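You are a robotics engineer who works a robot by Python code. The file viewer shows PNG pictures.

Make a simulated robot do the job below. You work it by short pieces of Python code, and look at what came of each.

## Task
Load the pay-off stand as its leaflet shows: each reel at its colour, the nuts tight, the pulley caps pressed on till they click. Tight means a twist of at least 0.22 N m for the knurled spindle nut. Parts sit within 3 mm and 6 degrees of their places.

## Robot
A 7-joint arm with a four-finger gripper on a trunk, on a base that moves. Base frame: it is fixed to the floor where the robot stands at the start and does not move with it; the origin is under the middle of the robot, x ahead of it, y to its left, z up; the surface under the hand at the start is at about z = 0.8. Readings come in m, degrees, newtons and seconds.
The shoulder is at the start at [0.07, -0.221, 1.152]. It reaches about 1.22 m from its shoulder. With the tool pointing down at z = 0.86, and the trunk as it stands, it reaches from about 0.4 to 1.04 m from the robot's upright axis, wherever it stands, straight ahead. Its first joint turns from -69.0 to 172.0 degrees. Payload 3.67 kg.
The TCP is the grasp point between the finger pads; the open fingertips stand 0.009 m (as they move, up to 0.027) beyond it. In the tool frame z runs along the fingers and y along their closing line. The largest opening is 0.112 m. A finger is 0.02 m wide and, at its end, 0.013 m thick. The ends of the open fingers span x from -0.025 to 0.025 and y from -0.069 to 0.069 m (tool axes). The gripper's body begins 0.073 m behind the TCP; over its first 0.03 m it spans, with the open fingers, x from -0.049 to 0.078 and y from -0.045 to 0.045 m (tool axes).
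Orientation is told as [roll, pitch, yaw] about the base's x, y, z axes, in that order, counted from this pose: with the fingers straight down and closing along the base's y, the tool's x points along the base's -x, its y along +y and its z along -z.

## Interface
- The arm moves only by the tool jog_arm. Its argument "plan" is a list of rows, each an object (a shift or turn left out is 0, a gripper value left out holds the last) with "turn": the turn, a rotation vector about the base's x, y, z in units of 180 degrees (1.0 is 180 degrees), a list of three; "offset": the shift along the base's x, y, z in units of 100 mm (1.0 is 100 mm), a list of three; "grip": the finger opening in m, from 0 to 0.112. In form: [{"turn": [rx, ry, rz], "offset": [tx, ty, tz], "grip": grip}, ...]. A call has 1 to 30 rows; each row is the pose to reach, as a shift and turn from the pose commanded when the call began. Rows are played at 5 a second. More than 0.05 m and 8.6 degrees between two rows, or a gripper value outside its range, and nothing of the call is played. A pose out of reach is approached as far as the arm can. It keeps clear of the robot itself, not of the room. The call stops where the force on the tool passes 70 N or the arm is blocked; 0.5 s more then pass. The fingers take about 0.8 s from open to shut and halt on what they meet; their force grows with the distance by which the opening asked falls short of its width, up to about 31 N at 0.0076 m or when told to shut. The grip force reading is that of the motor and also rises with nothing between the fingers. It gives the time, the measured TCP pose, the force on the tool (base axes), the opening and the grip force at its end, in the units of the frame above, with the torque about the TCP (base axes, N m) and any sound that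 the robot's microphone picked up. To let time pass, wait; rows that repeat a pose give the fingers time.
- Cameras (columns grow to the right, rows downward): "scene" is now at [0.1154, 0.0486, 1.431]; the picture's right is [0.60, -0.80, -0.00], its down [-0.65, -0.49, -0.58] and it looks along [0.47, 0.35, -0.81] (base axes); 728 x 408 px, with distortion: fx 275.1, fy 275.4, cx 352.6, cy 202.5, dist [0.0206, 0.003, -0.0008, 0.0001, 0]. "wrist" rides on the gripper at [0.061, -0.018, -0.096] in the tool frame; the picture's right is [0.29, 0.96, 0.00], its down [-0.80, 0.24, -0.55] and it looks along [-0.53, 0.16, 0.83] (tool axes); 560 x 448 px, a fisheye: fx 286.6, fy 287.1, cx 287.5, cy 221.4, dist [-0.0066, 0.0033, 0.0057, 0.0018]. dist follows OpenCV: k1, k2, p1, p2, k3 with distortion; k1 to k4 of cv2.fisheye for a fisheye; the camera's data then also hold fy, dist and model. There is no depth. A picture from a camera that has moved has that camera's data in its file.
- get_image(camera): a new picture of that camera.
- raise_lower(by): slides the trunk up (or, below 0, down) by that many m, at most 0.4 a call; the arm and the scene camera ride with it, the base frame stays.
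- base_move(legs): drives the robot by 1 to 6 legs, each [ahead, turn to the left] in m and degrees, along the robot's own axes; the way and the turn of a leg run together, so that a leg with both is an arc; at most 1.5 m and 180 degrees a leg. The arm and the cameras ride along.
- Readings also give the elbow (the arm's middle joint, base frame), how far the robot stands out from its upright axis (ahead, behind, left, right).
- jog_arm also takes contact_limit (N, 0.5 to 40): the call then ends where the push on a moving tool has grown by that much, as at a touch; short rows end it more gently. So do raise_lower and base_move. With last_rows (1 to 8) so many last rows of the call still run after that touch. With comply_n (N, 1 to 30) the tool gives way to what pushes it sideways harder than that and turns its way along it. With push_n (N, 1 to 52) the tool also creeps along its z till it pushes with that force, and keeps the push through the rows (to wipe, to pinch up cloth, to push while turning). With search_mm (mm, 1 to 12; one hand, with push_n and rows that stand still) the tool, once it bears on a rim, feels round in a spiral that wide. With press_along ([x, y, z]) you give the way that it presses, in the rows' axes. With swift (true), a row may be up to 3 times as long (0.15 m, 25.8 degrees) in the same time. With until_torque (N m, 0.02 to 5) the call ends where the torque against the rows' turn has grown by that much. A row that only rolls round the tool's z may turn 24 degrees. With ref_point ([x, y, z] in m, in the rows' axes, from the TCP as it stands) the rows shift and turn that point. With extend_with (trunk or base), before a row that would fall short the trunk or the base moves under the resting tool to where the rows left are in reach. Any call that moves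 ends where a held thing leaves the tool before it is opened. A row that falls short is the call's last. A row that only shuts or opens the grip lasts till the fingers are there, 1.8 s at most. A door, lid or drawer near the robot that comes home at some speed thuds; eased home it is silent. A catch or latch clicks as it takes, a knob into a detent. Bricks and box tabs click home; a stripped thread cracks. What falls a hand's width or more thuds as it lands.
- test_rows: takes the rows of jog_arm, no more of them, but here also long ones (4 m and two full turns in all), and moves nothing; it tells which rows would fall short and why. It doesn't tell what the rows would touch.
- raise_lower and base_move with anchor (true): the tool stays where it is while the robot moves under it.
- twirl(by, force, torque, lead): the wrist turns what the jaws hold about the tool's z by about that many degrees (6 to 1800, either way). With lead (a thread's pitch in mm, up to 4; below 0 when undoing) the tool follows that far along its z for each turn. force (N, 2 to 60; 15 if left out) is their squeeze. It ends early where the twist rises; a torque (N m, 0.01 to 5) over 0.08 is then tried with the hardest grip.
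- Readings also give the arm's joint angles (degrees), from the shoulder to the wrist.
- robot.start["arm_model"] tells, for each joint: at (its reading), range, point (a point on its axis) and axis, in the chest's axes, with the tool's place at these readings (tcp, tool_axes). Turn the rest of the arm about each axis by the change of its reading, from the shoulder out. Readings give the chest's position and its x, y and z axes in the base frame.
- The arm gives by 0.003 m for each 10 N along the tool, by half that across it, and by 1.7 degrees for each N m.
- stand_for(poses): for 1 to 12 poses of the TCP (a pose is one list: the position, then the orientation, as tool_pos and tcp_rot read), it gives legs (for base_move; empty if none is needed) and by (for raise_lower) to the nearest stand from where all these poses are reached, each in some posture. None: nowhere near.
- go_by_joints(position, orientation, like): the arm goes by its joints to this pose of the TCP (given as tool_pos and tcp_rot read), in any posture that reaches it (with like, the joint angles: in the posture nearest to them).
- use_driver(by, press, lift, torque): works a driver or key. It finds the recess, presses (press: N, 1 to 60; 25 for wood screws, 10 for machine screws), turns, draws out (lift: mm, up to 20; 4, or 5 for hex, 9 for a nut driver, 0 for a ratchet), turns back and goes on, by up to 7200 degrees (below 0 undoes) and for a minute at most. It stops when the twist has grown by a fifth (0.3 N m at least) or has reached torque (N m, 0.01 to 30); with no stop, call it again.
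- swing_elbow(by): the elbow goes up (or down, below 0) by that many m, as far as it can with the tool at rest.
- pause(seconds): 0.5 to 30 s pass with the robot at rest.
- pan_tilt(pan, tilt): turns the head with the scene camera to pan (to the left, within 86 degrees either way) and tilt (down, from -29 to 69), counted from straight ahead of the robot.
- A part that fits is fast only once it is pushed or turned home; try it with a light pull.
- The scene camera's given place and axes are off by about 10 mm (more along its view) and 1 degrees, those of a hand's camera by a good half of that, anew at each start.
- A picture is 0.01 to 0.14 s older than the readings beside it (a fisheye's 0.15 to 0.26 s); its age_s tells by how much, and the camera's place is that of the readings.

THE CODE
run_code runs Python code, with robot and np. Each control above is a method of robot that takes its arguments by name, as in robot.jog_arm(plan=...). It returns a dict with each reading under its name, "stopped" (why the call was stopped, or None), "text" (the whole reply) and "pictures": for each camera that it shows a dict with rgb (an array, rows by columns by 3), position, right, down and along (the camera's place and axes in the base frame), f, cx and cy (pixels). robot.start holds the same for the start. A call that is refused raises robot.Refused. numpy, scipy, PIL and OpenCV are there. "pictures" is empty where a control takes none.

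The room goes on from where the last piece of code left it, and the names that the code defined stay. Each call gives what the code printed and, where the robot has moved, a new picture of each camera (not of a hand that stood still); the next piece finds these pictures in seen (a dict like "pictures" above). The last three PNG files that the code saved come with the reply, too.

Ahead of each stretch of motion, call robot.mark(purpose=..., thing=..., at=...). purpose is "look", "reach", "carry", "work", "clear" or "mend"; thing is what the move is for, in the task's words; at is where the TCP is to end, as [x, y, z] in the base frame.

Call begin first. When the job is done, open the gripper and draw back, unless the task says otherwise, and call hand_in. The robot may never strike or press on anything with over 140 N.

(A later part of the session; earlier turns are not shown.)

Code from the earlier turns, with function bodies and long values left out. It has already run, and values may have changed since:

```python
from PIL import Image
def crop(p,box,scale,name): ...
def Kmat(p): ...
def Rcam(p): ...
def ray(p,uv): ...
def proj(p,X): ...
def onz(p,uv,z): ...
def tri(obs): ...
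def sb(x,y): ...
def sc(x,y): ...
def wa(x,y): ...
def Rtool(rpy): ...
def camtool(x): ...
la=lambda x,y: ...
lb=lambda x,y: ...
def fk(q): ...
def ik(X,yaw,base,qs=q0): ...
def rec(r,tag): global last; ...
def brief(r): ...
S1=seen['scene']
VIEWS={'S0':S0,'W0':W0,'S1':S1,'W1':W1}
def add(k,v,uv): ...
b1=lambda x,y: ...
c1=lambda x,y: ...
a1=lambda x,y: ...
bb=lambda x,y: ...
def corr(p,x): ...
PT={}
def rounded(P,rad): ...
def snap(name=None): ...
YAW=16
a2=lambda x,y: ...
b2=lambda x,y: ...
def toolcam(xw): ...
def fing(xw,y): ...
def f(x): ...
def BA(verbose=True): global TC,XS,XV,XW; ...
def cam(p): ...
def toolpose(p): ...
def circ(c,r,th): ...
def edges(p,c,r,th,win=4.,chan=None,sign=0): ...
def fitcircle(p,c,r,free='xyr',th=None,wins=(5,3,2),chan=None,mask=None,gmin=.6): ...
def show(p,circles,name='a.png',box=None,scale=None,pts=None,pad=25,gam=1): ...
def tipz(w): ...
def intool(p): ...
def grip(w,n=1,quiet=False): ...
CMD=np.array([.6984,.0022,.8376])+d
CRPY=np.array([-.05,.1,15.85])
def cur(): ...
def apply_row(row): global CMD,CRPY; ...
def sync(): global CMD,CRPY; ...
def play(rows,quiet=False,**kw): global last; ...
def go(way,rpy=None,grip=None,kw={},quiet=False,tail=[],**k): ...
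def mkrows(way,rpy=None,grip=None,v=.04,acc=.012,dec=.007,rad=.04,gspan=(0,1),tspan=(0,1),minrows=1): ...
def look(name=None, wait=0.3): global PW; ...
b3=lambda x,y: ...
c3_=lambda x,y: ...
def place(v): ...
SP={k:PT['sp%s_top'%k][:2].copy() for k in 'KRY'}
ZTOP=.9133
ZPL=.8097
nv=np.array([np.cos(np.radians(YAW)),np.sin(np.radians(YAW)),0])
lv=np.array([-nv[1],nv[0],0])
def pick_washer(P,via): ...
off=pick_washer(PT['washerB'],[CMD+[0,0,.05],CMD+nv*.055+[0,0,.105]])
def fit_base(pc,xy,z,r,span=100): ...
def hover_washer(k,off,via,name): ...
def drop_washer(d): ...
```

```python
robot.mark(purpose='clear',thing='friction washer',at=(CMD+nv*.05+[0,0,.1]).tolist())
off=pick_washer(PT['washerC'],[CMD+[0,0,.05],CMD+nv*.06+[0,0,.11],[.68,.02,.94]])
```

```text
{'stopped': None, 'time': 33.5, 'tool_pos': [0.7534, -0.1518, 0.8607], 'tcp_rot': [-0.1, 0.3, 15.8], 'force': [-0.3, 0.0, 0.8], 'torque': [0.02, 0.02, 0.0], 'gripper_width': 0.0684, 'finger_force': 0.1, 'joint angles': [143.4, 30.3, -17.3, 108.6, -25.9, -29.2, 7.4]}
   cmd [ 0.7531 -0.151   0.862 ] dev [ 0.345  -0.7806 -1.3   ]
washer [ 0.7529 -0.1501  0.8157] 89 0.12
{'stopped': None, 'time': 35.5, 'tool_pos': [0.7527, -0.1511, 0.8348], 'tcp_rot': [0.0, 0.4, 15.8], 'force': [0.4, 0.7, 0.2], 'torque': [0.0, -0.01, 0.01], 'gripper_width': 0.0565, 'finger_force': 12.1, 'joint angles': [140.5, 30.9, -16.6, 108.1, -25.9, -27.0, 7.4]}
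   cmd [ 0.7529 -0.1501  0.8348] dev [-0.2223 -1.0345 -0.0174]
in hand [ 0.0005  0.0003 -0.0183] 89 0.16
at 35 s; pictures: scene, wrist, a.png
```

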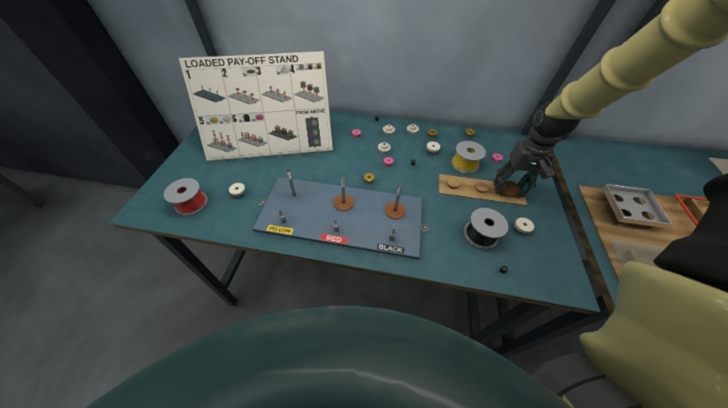

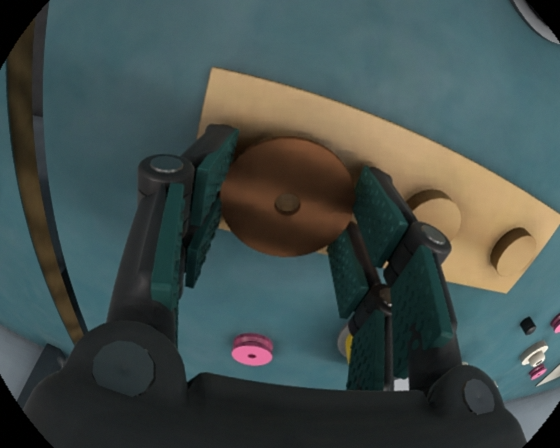

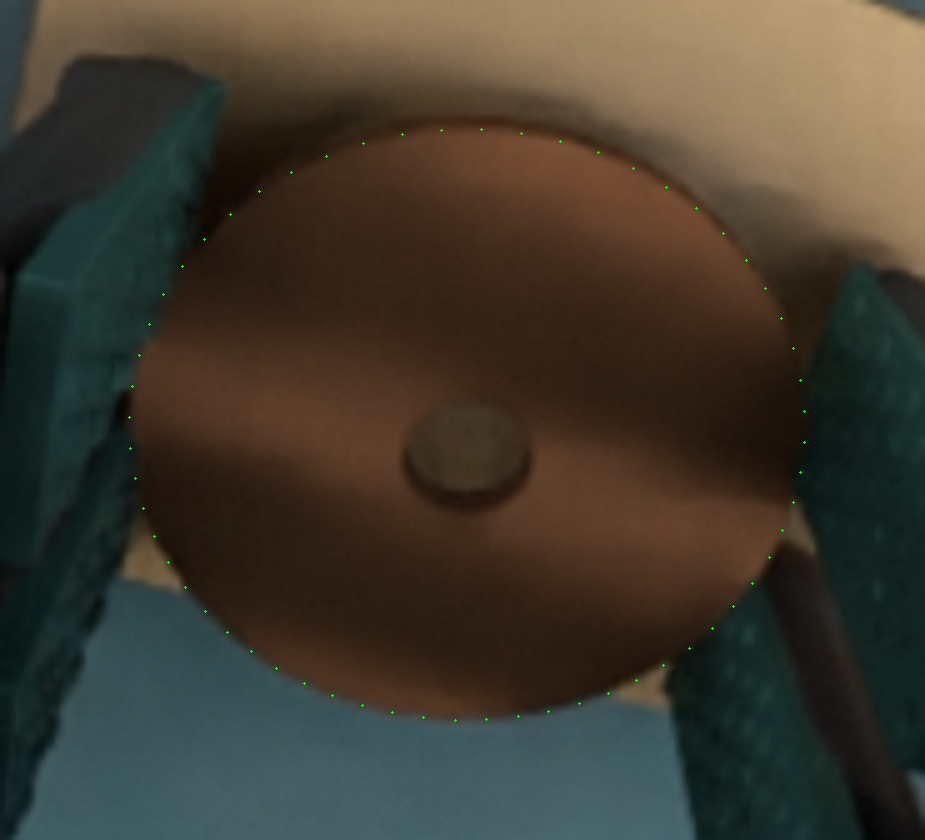

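```python
CRPY=CRPY+[0,.2,-.1]
pc,cw,cb=hover_washer('Y',off,[CMD+[0,0,.075],[.66,.06,.968],[.53,.33,.972]],'W5')
```

```text
{'stopped': None, 'time': 40.5, 'tool_pos': [0.4469, 0.4139, 0.9485], 'tcp_rot': [-0.1, 0.2, 15.8], 'force': [0.6, 0.7, 0.5], 'torque': [-0.01, 0.03, -0.01], 'gripper_width': 0.0565, 'finger_force': 11.5, 'joint angles': [143.0, -13.4, 24.8, 104.6, -8.1, -37.0, 51.1]}
   cmd [0.4464 0.4138 0.949 ] dev [ 0.4674  0.0729 -0.5   ]
[-0.0008  0.0004 -0.0014] [-0.0063  0.094  15.8328]
in hand [-0.0001 -0.0005 -0.0172] 89 0.28
foot [0.4482 0.4152 0.8097] 31 0.09 foot-washer [1.8459 1.8275]
at 41 s; pictures: scene, wrist, a.png
```

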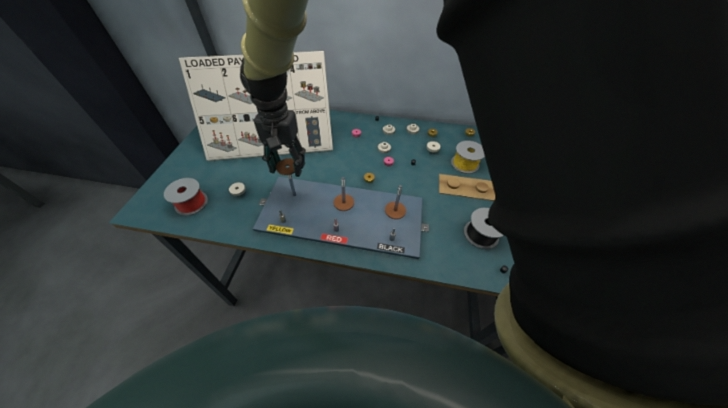

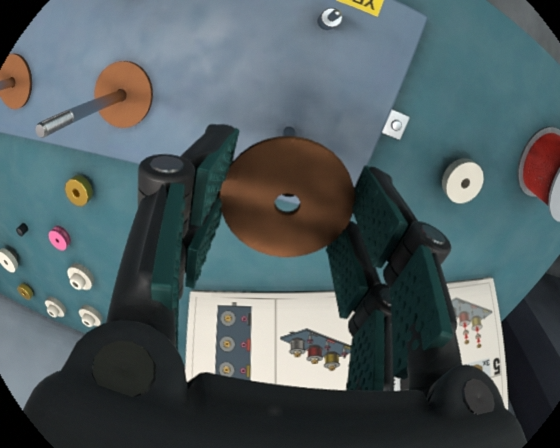

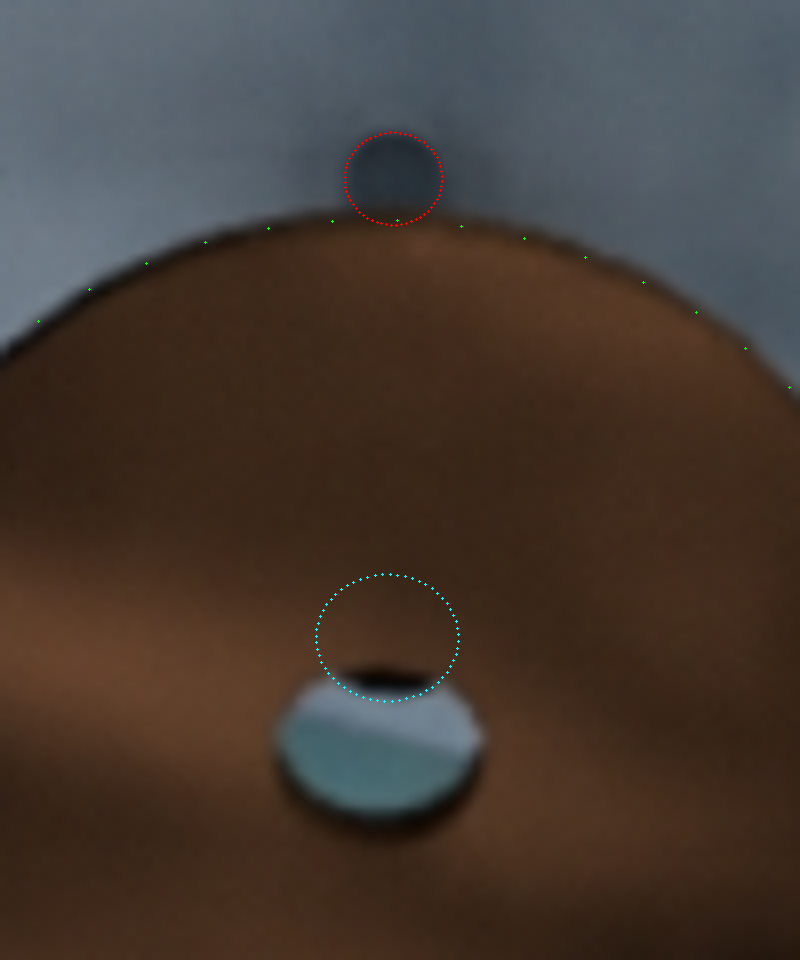

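```python
print(drop_washer(np.array([.0008,.0008])))
im=Image.fromarray(VIEWS['W4']['rgb']).crop((430,280,560,440)).rotate(180).resize((1040,1280),Image.LANCZOS);im.save('a.png')
im=Image.fromarray(VIEWS['W5']['rgb']).crop((180,270,520,400)).rotate(180).resize((1700,650),Image.LANCZOS);im.save('c.png')
```

```text
{'stopped': None, 'time': 42.1, 'tool_pos': [0.447, 0.4146, 0.9243], 'tcp_rot': [-0.1, 0.2, 15.8], 'force': [0.0, 0.1, -0.4], 'torque': [0.01, 0.01, -0.01], 'gripper_width': 0.0565, 'finger_force': 10.9, 'joint angles': [140.9, -14.4, 24.0, 104.4, -8.1, -35.0, 51.1]}
   cmd [0.4472 0.4146 0.924 ] dev [-0.2326 -0.0271  0.3   ]
[ 0.0004 -0.0002 -0.0178] 85 0.19
{'stopped': None, 'time': 44.0, 'tool_pos': [0.4472, 0.415, 0.8457], 'tcp_rot': [0.0, -0.2, 15.8], 'force': [0.7, 0.4, -1.5], 'torque': [0.01, 0.01, 0.01], 'gripper_width': 0.0675, 'finger_force': 0.0, 'joint angles': [133.6, -15.6, 22.8, 103.7, -13.5, -29.0, 55.4]}
   cmd [0.4472 0.4146 0.8455] dev [-0.0326  0.3729  0.2   ]
True
at 44 s; pictures: scene, wrist, b.png, a.png, c.png
```

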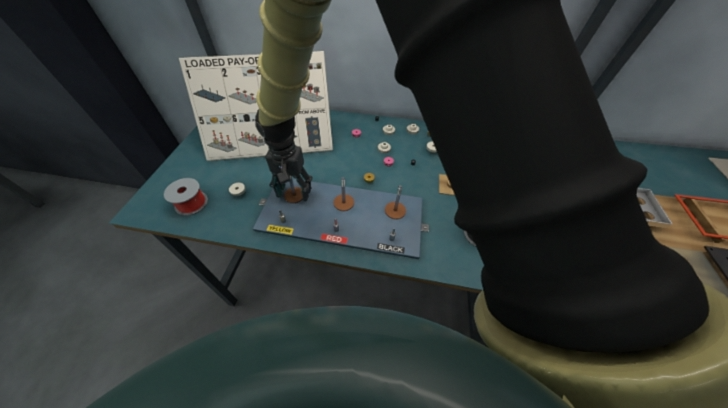

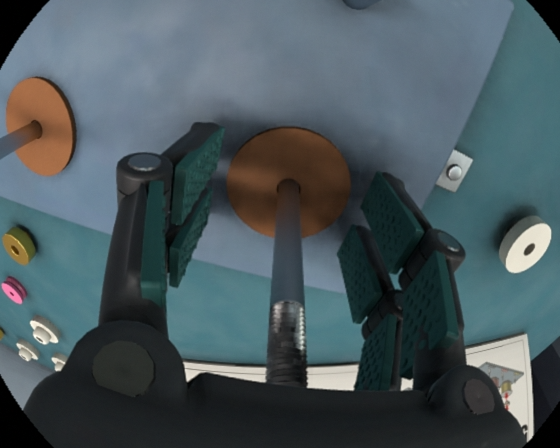

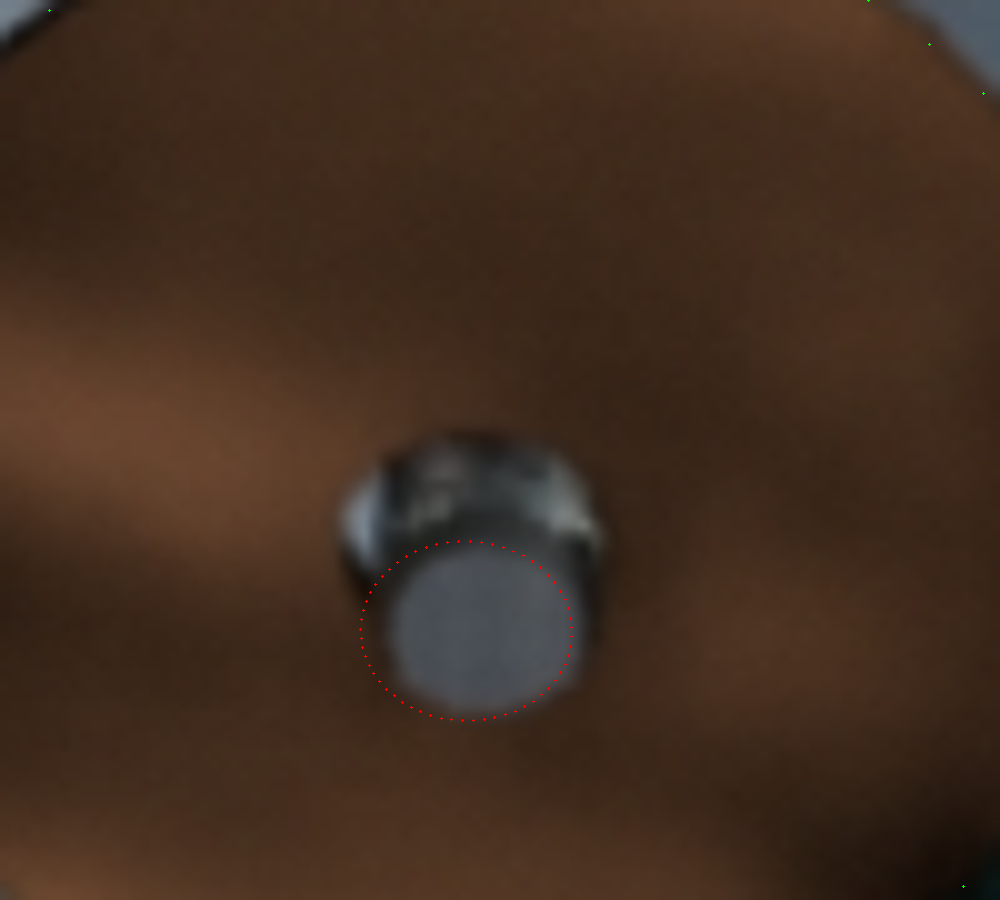

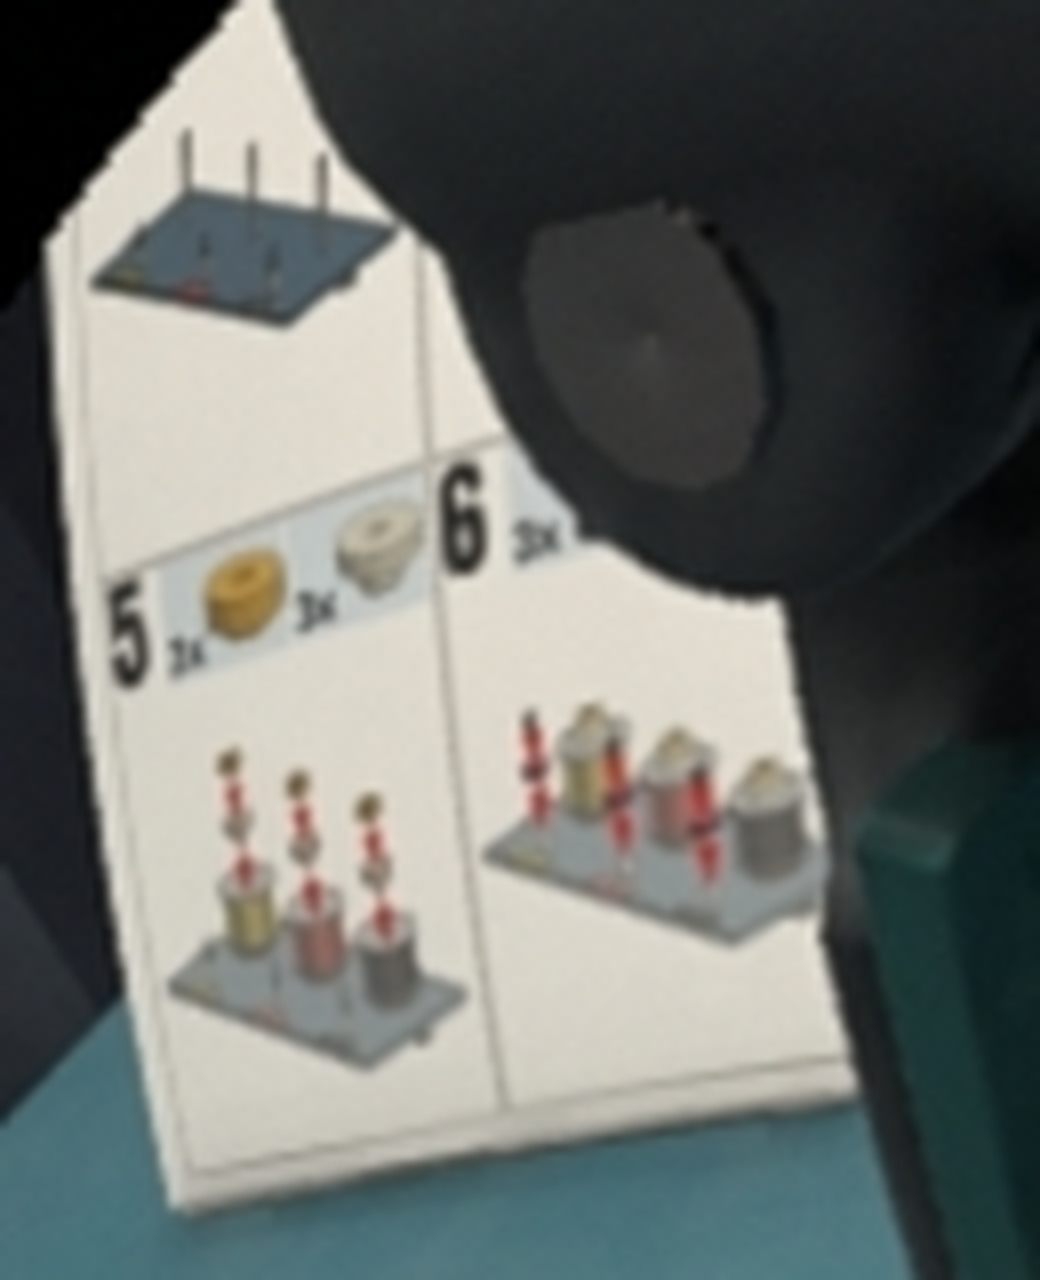

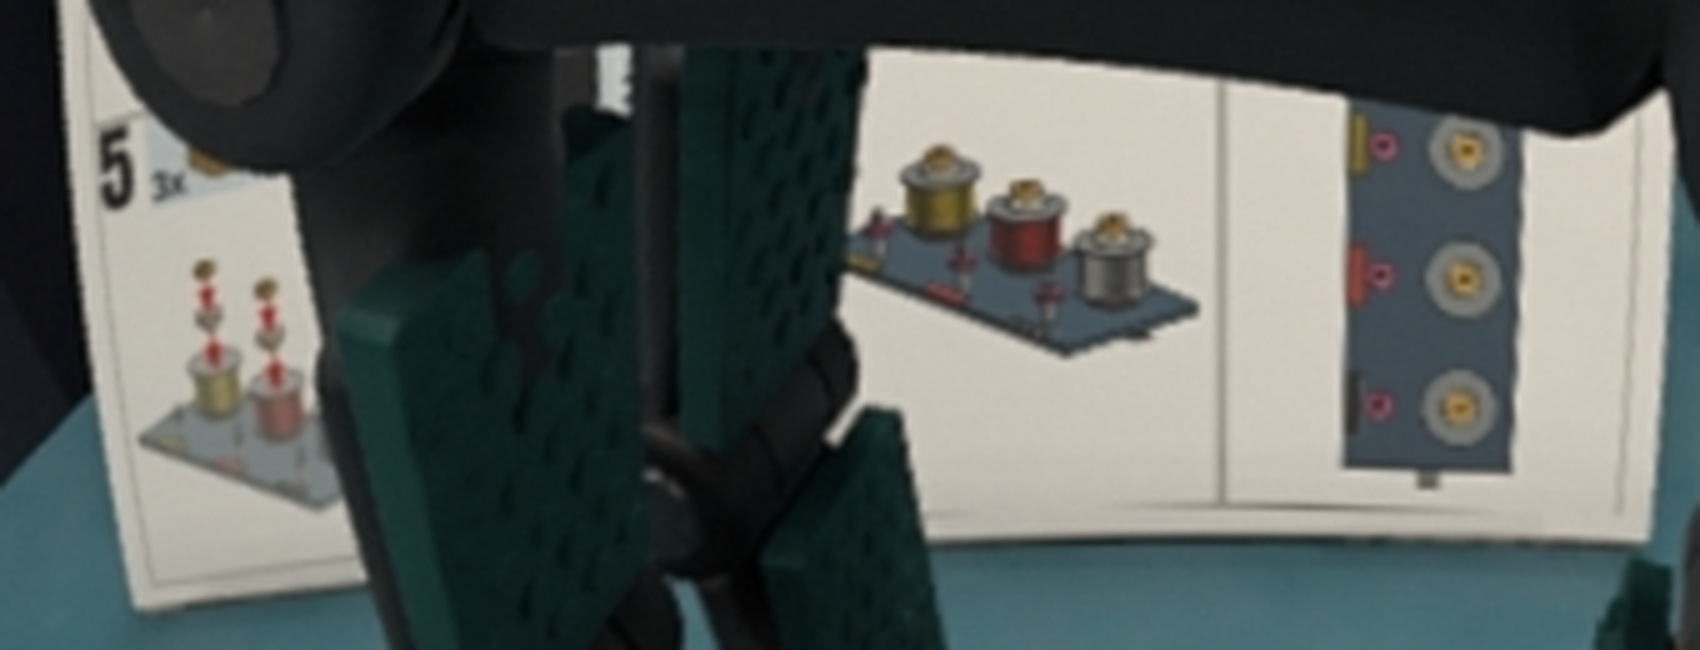

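```python
P=PT['lc1']
robot.mark(purpose='reach',thing='lower cone',at=[P[0],P[1],.83])
r=go([CMD+[0,0,.05],CMD+nv*.06+[0,0,.11],[P[0]-.02,P[1]+.01,.915],[P[0],P[1],.895],[P[0],P[1],.872]],YAW,grip=.056,gspan=(.3,.8),rad=.04)
pc=look('W6');print(pc['dev'],pc['rpy'])
crop(PW,(230,120,350,230),9,'a.png')
crop(PW,(150,230,420,400),5,'b.png')
```

```text
{'stopped': None, 'time': 47.7, 'tool_pos': [0.7695, 0.257, 0.8726], 'tcp_rot': [0.0, -0.3, 15.8], 'force': [-0.5, 0.7, -1.1], 'torque': [-0.03, 0.01, -0.01], 'gripper_width': 0.0556, 'finger_force': 0.0, 'joint angles': [125.7, 9.2, 11.1, 85.8, -21.7, -42.6, 32.2]}
   cmd [0.7695 0.258  0.872 ] dev [-0.0476 -0.9798  0.6   ]
[ 0.0011  0.0008 -0.0014] [-0.0938 -0.1958 16.0791]
at 48 s; pictures: scene, wrist, a.png, b.png
```

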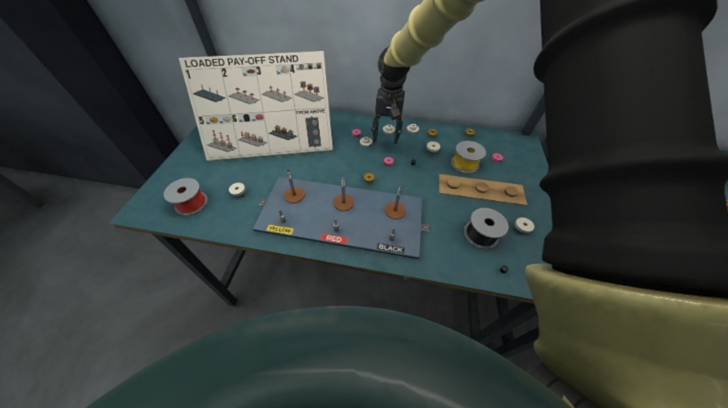

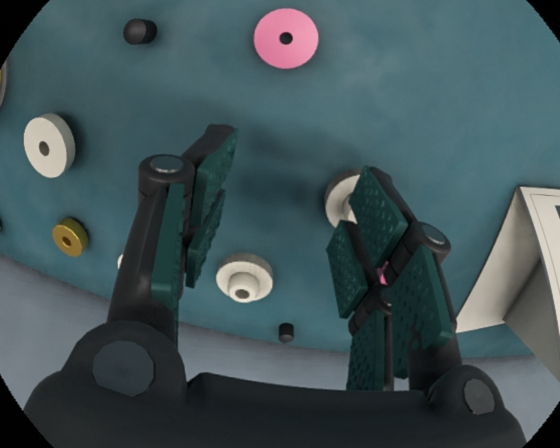

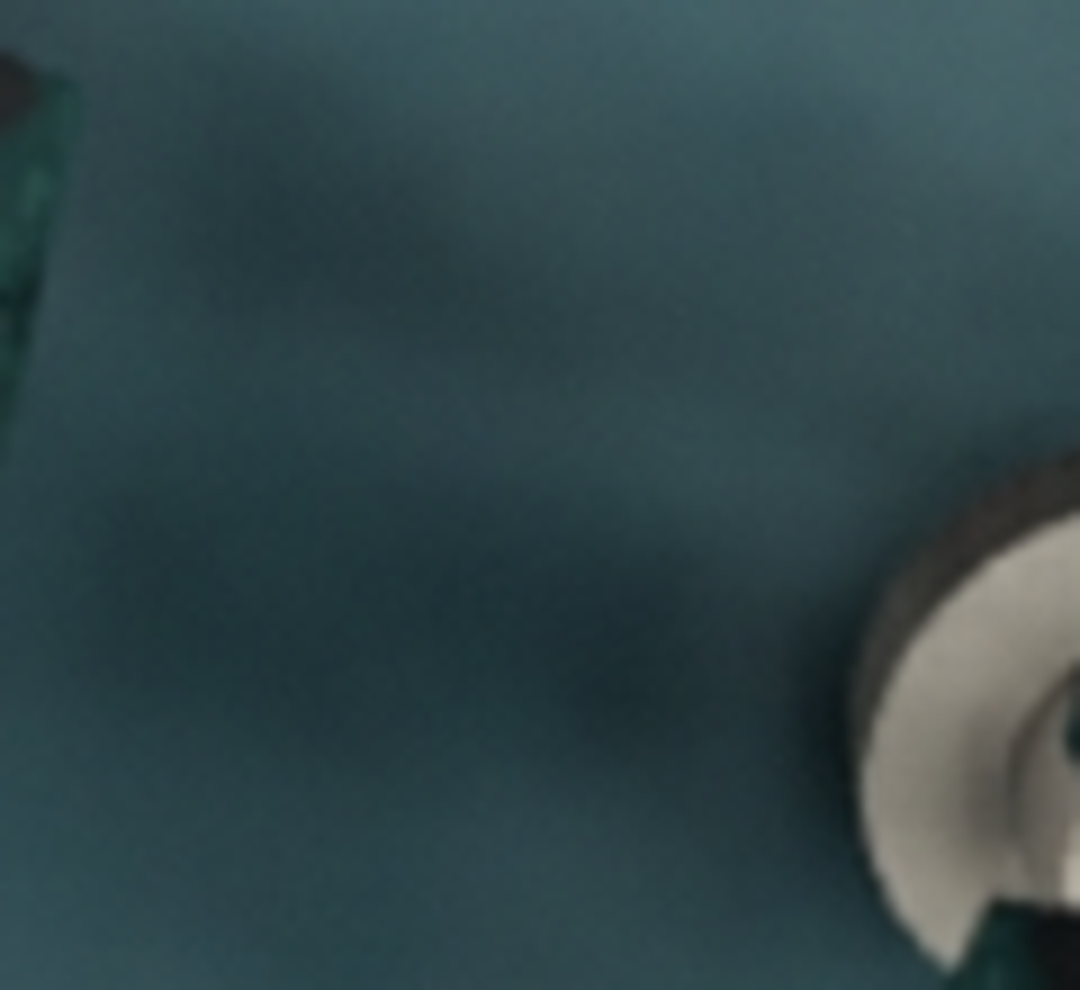

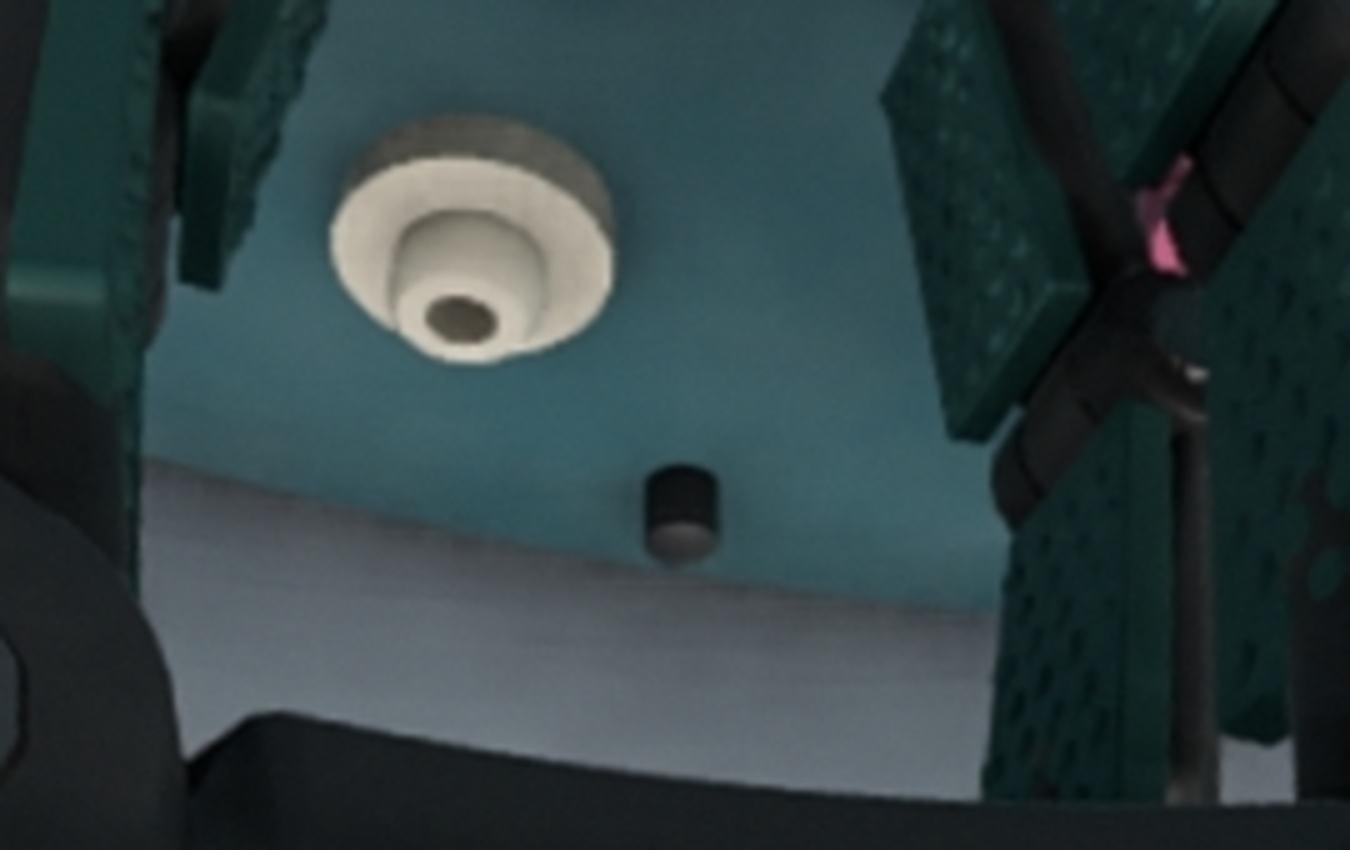

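```python
S2=robot.get_image(camera='scene')['pictures']['scene']
a=np.asarray(S1['rgb'])[100:290,150:560];b=np.asarray(S2['rgb'])[100:290,150:560]
Image.fromarray(np.vstack([a,b])).resize((410*4,380*4),Image.LANCZOS).save('a.png')
b6=lambda x,y:(150+x/5-.5,230+y/5-.5)
c,rf,i=fitcircle(pc,[*PT['lc2'][:2],.8075],.0225,wins=(4,2,1.5),chan=[.577]*3);print('lc2 flange',c,rf,i['n'],i['med'])
c_,rh,i=fitcircle(pc,PT['lc2'],.0055,wins=(3,1.5),chan=[-.577]*3);print('lc2 hole',c_,rh,i['n'],i['med'])
cp,rp,i=fitcircle(pc,PT['pink2'],.017,wins=(4,2,1.5));print('pink2',cp,rp,i['n'],i['med'])
cp_,rp_,i=fitcircle(pc,PT['pink2'],.003,wins=(2,1.5),chan=[-.577]*3);print('pink2 hole',cp_,rp_,i['n'],i['med'])
X=PT['lc2']
show(pc,[([*c_[:2],.8],.0225),(c,rf),(c_,rh),([*c_[:2],.8075],.012),([*c_[:2],.817],.012)],name='b.png',pad=8)
print('wall foot',[onz(pc,b6(*u),.8)@nv for u in [(150,462),(560,560),(990,612)]])
```

```text
lc2 flange [0.8711 0.2814 0.8075] 0.022302172536346268 79 0.12
lc2 hole [0.8699 0.2809 0.8207] 0.00542706096941059 90 0.08
pink2 [0.7107 0.2191 0.8108] 0.015990805093282774 90 0.06
pink2 hole [0.7106 0.2191 0.8108] 0.0032948527068600757 90 0.04
wall foot [np.float64(1.0053435688611365), np.float64(1.0074444954650754), np.float64(1.004072487079315)]
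at 48 s; pictures: a.png, b.png
```

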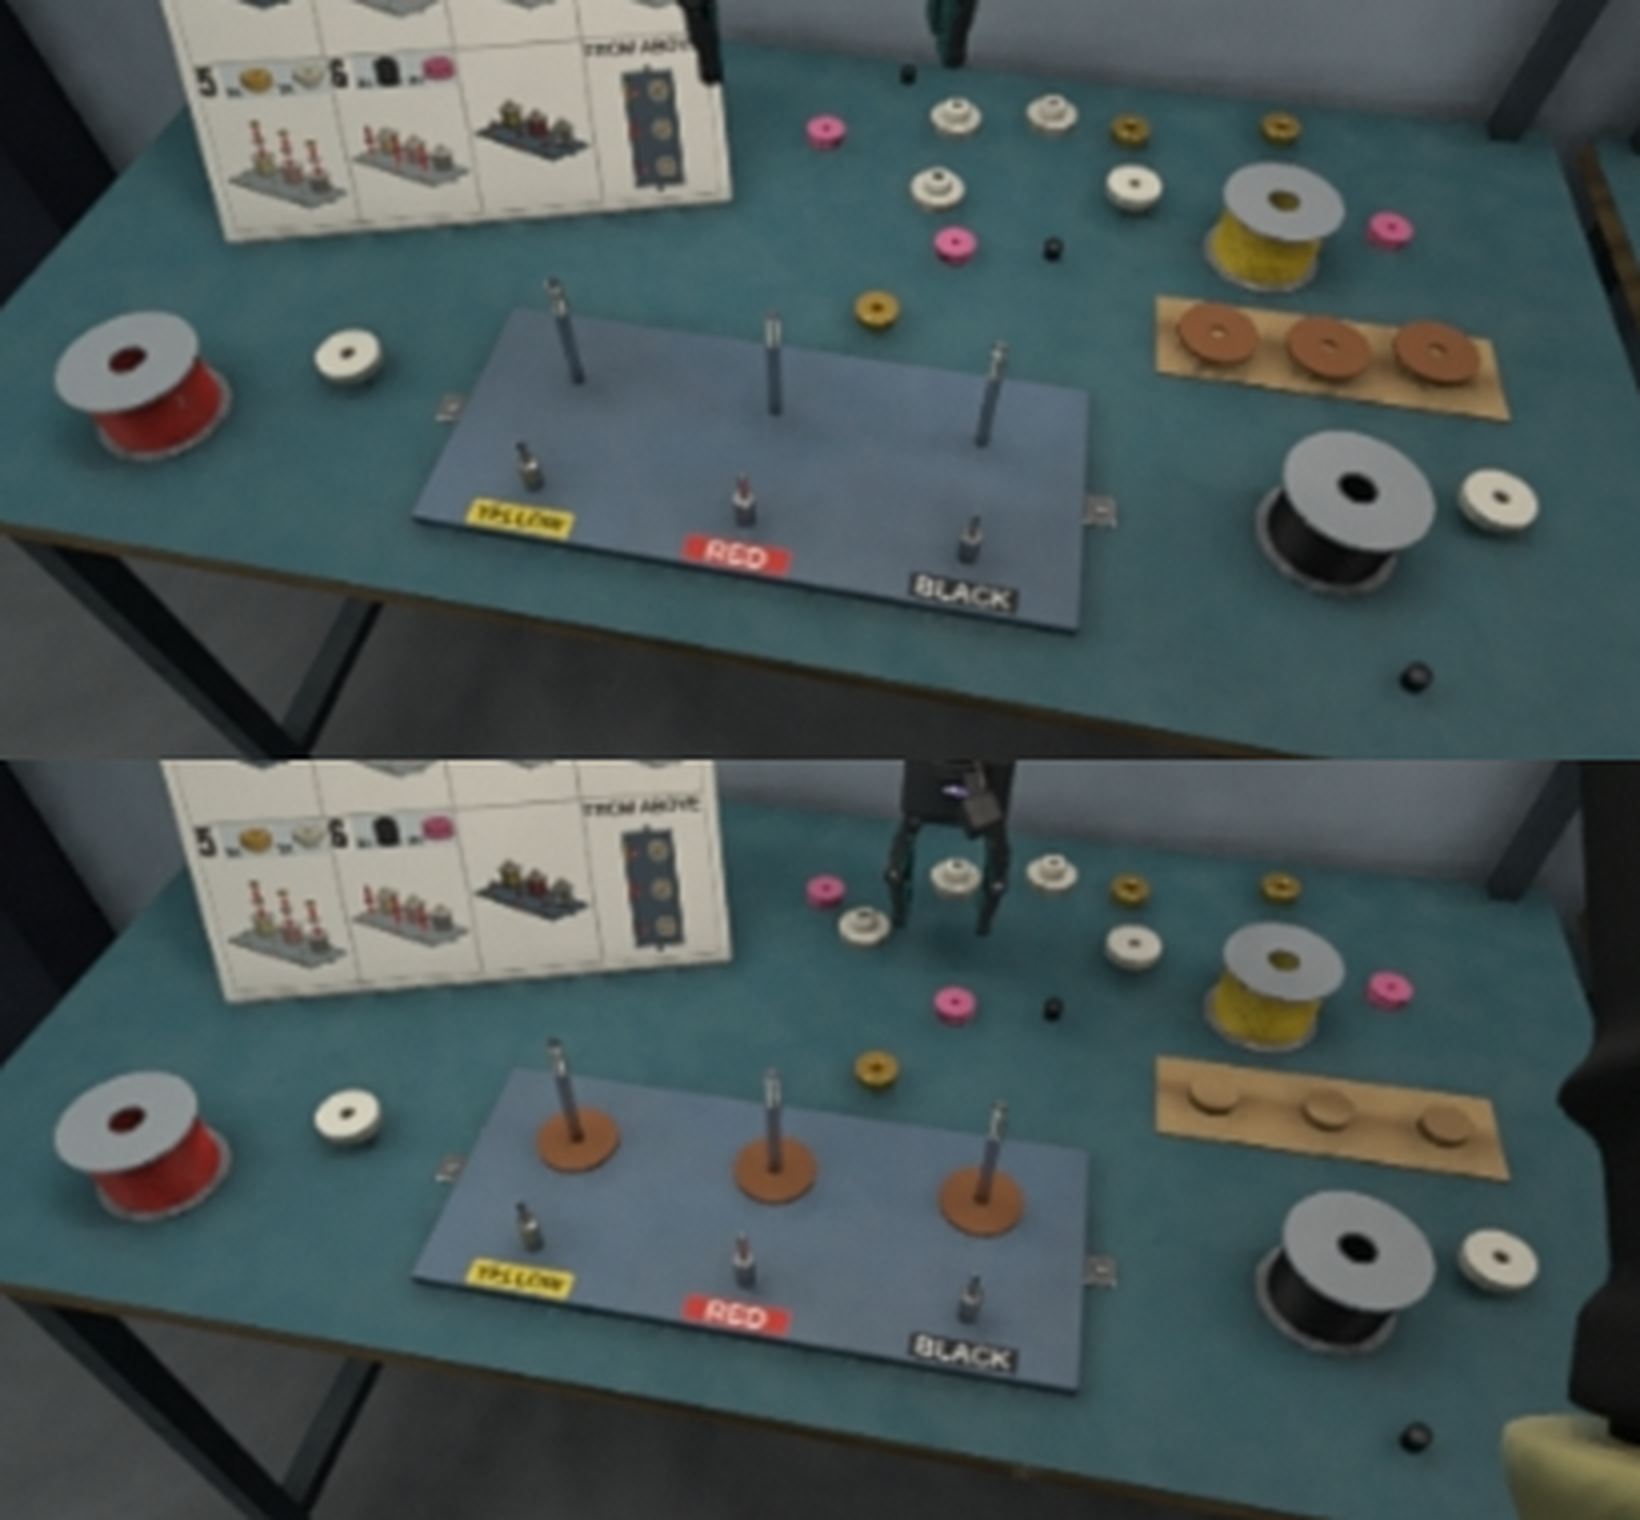

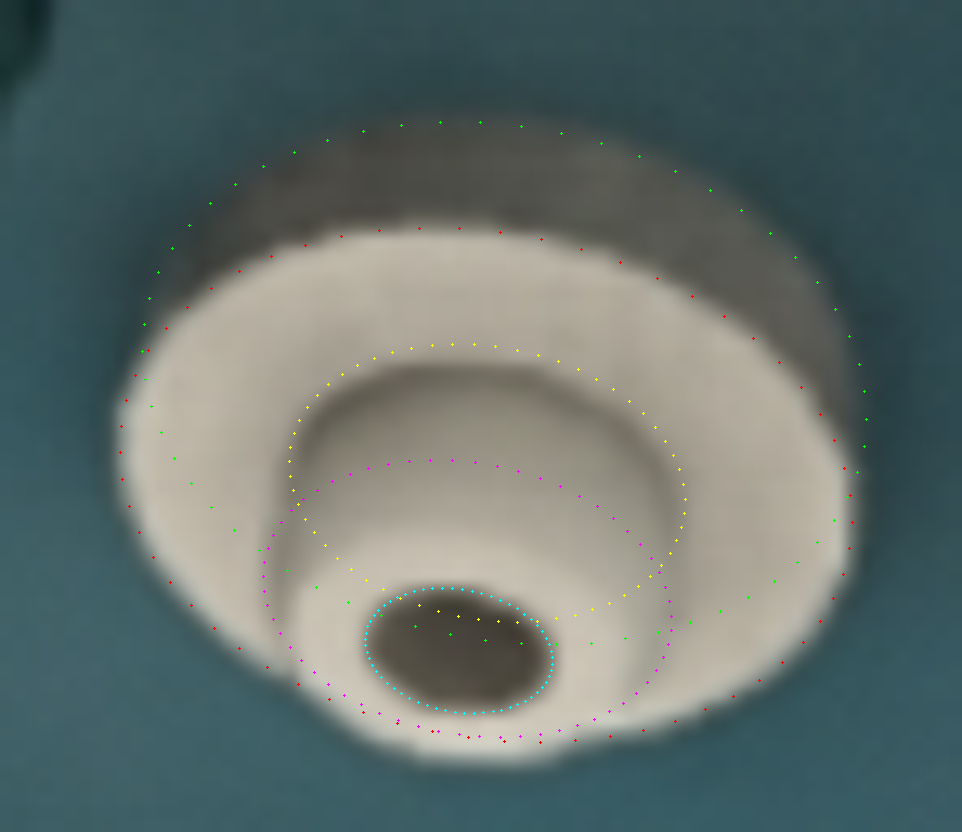

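```python
s2=corr(S2,XS+XV['S1']);
X=onz(s2,(150+866/4-.5,100+(914-760)/4-.5),.8207);print(X,onz(s2,(150+957/4-.5,100+(865-760)/4-.5),.8207),PT['lc2'])
c,rf,i=fitcircle(pc,[*PT['lc2'][:2],.8085],.0223,free='xy',wins=(4,2,1.5),chan=[.577]*3);print(c)
th=np.radians(np.linspace(200,320,30))
c1_,_,i=fitcircle(pc,[X[0],X[1],.8085],.0223,free='xy',wins=(6,3,1.5),chan=[.577]*3,th=th,gmin=2);print(c1_,i['n'],i['med'])
show(pc,[(c1_,.0223)],pad=10,pts=i['E'])
d=PT['pink3']-c1_;print('pink3 fwd,left',d@nv,d@lv,np.degrees(np.arctan2(d[1],d[0])))
```

```text
[0.7694 0.3261 0.8207] [0.8696 0.2802 0.8207] [0.8698 0.2798 0.8207]
[0.8702 0.281  0.8085]
[0.7696 0.325  0.8085] 6 0.44
pink3 fwd,left 0.04227527603871304 0.04374910725749557 61.98153621636262
at 48 s; pictures: a.png
```

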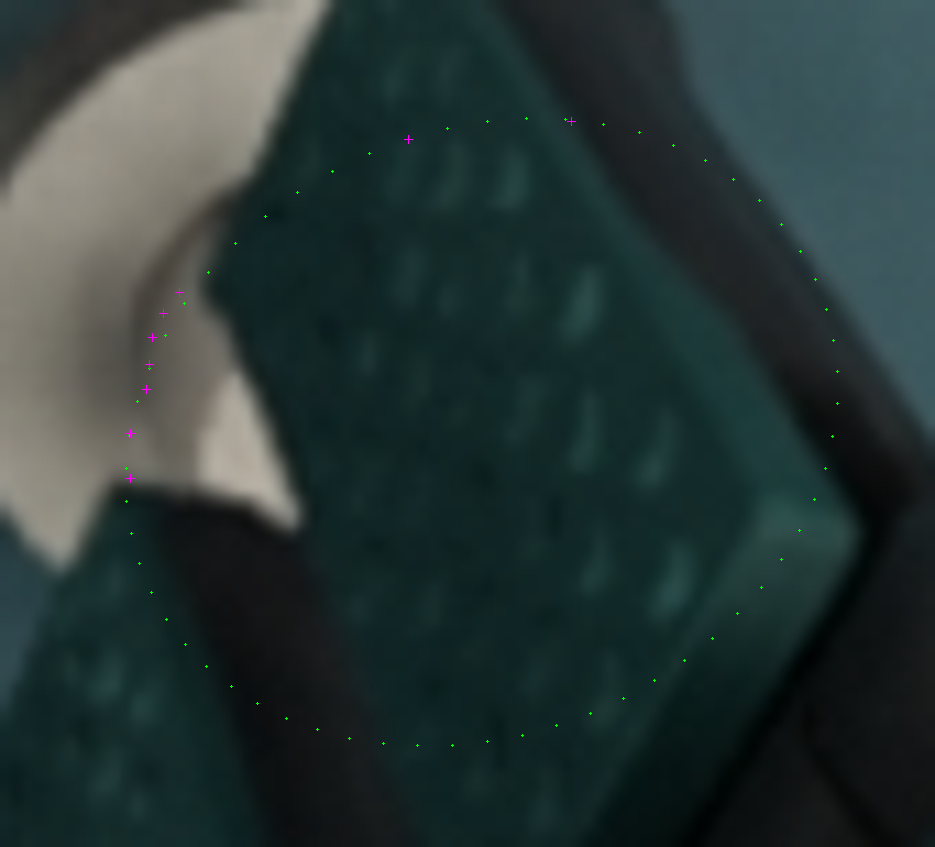

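```python
pc=look('W6b');S3=robot.get_image(camera='scene')['pictures']['scene']
show(pc,[([.7694,.3261,.8085],.0223)],box=(300,140,430,290),name='a.png')
show(corr(S3,XS+XV['S1']),[([.7694,.3261,.8085],.0223),([*PT['lc2'][:2],.8085],.0223)],box=(340,115,410,170),name='b.png')
```

```text
at 48 s; pictures: a.png, b.png
```

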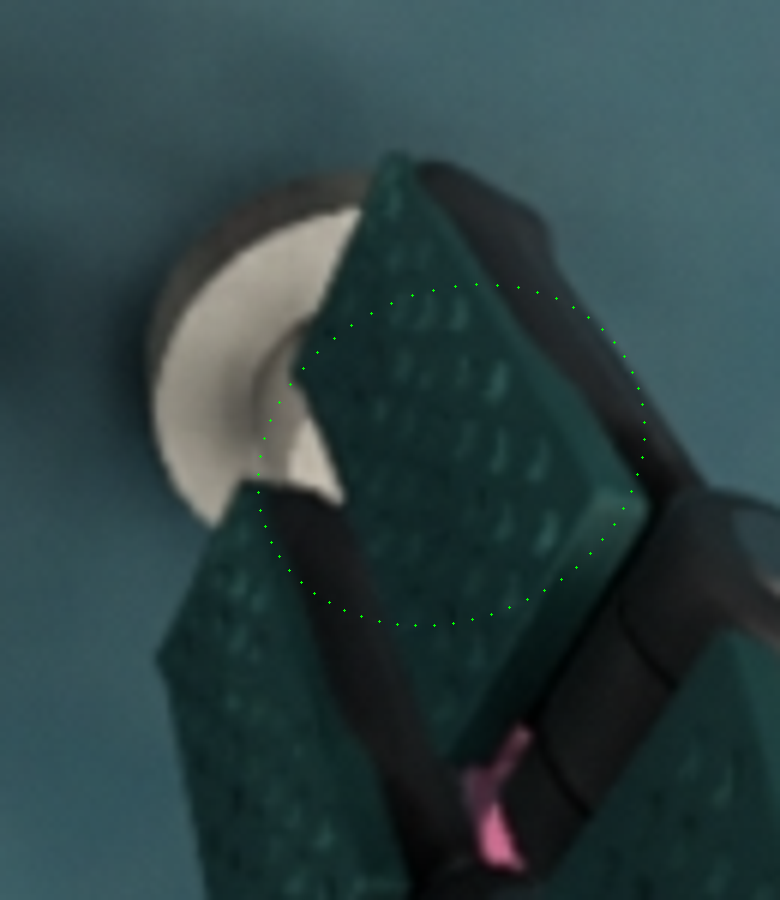

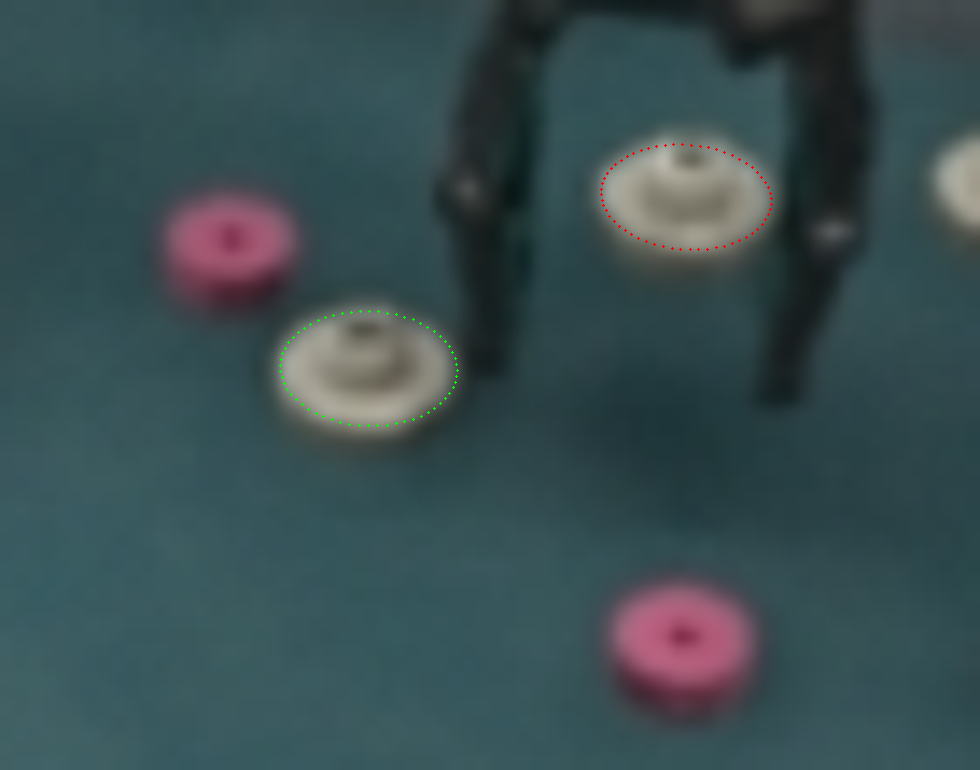

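```python
X=np.array([.7694,.3261])
robot.mark(purpose='reach',thing='lower cone',at=[*X,.828])
r=go([[*X,.868]],36)
pc=look('W7');print(pc['dev'],pc['rpy'])
def fit_lc(pc,xy,z=.8085,free='xy',wins=(6,3,1.5)):
    c,_,i=fitcircle(pc,[xy[0],xy[1],z],.0223,free=free,wins=wins,chan=[.577]*3,gmin=1.5)
    h,_,j=fitcircle(pc,[c[0],c[1],c[2]+.0122],.0054,free='xy',wins=(4,2,1.5),chan=[-.577]*3)
    print('flange',c,i['n'],i['med'],'hole',h,j['n'],j['med']);return c,h,i
c,h,i=fit_lc(pc,X)
c2,r2,i2=fitcircle(pc,c,.0223,wins=(1.5,),chan=[.577]*3);print(c2,r2)
show(pc,[(c,.0223),(h,.0054)],pad=10)
```

```text
{'stopped': None, 'time': 49.2, 'tool_pos': [0.77, 0.3251, 0.8686], 'tcp_rot': [-0.3, -0.3, 35.7], 'force': [-0.3, 0.1, 0.6], 'torque': [0.01, 0.01, 0.0], 'gripper_width': 0.0556, 'finger_force': 0.0, 'joint angles': [121.2, 7.9, 17.8, 78.5, -26.9, -47.4, 18.7]}
   cmd [0.7694 0.3261 0.868 ] dev [ 0.6 -1.   0.6]
[ 0.0002 -0.0006 -0.0017] [-0.2863 -0.1261 35.7741]
flange [0.769  0.3313 0.8085] 60 0.42 hole [0.769  0.3315 0.8207] 90 0.09
[0.7691 0.3314 0.8085] 0.02202252523923327
at 49 s; pictures: scene, wrist, a.png
```

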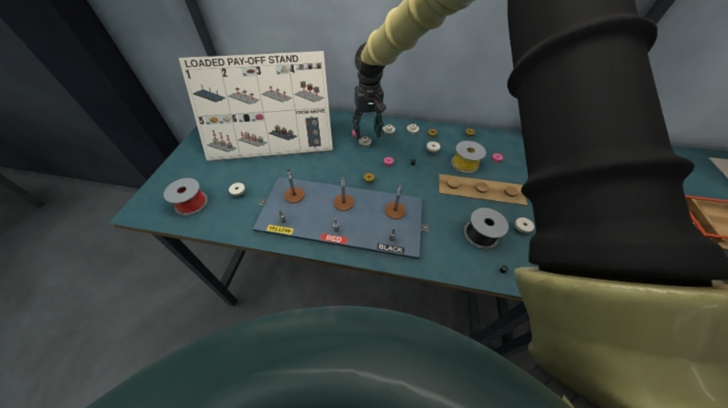

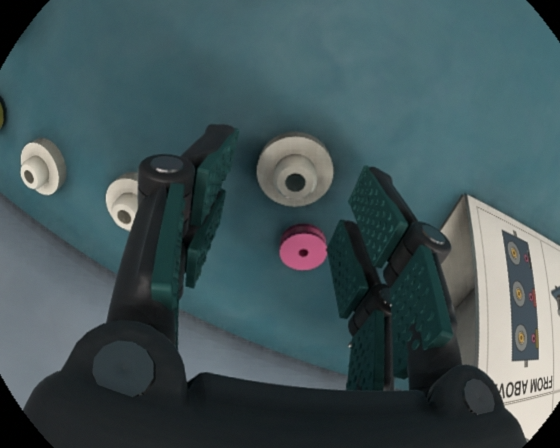

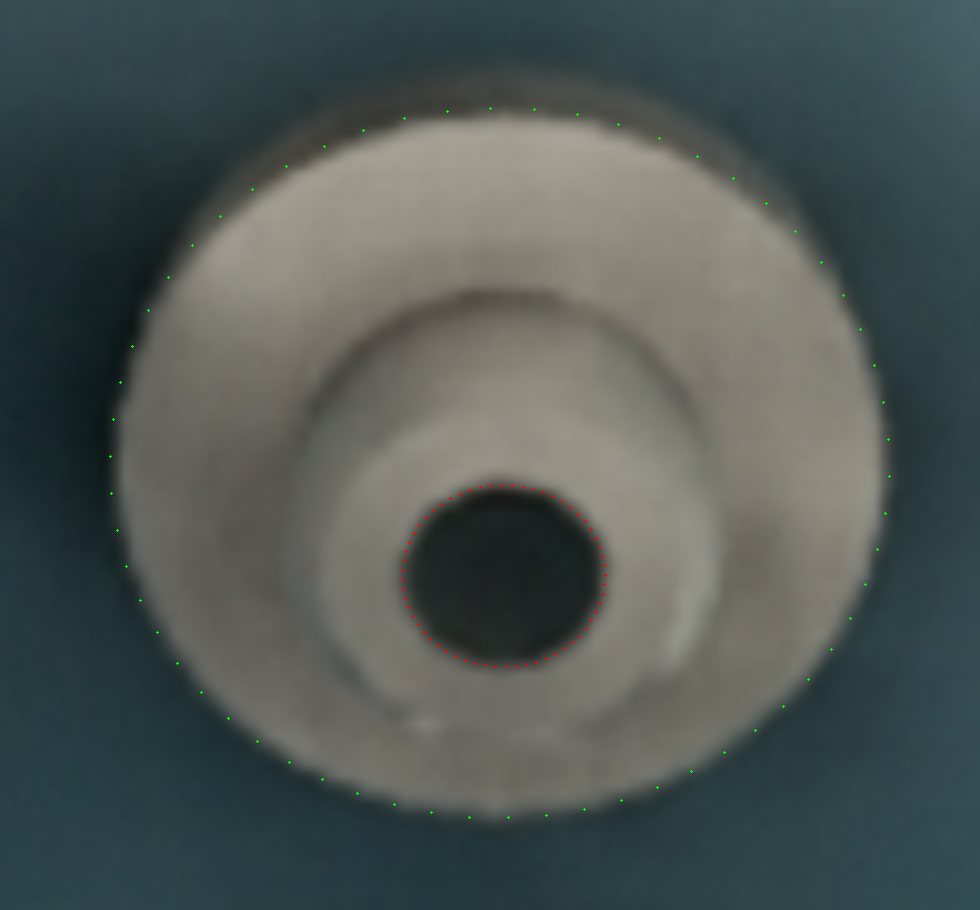

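```python
def fit_lc(pc,xy,z=.8085,free='xy',wins=(6,3,1.5)):
    c,_,i=fitcircle(pc,[xy[0],xy[1],z],.022,free=free,wins=wins,chan=[.577]*3,gmin=1.5)
    h,_,j=fitcircle(pc,[c[0],c[1],c[2]+.0122],.0054,free='xy',wins=(4,2,1.5),chan=[-.577]*3)
    print('flange',c,i['n'],i['med'],'hole',h,j['n'],j['med']);return c,h,i
def grab_lc(c,yaw):
    z=.8286
    r=go([[c[0],c[1],z+.018],[c[0],c[1],z]],yaw,rad=.008,dec=.008,tail=[.045,.036,.036])
    pc=look(wait=0)
    c,h,i=fit_lc(pc,CMD[:2],z-.020,'xyz',wins=(3,1.5,1.2));print('in hand',c-CMD,h-CMD)
    show(pc,[(c,.022),(h,.0054)],pad=20);return c-CMD,h-CMD
offc,offh=grab_lc(c,36)
```

```text
{'stopped': None, 'time': 51.6, 'tool_pos': [0.7683, 0.3292, 0.8295], 'tcp_rot': [0.0, -0.2, 36.1], 'force': [-0.1, -0.2, 0.4], 'torque': [0.01, 0.04, -0.01], 'gripper_width': 0.0419, 'finger_force': 18.3, 'joint angles': [118.0, 7.2, 17.5, 77.1, -26.9, -45.3, 18.3]}
   cmd [0.769  0.3313 0.8286] dev [-0.7396 -2.1427  0.9   ]
flange [0.7698 0.3319 0.8082] 83 0.1 hole [0.7697 0.3318 0.8204] 89 0.16
in hand [ 0.0007  0.0006 -0.0204] [ 0.0006  0.0005 -0.0082]
at 52 s; pictures: scene, wrist, a.png
```

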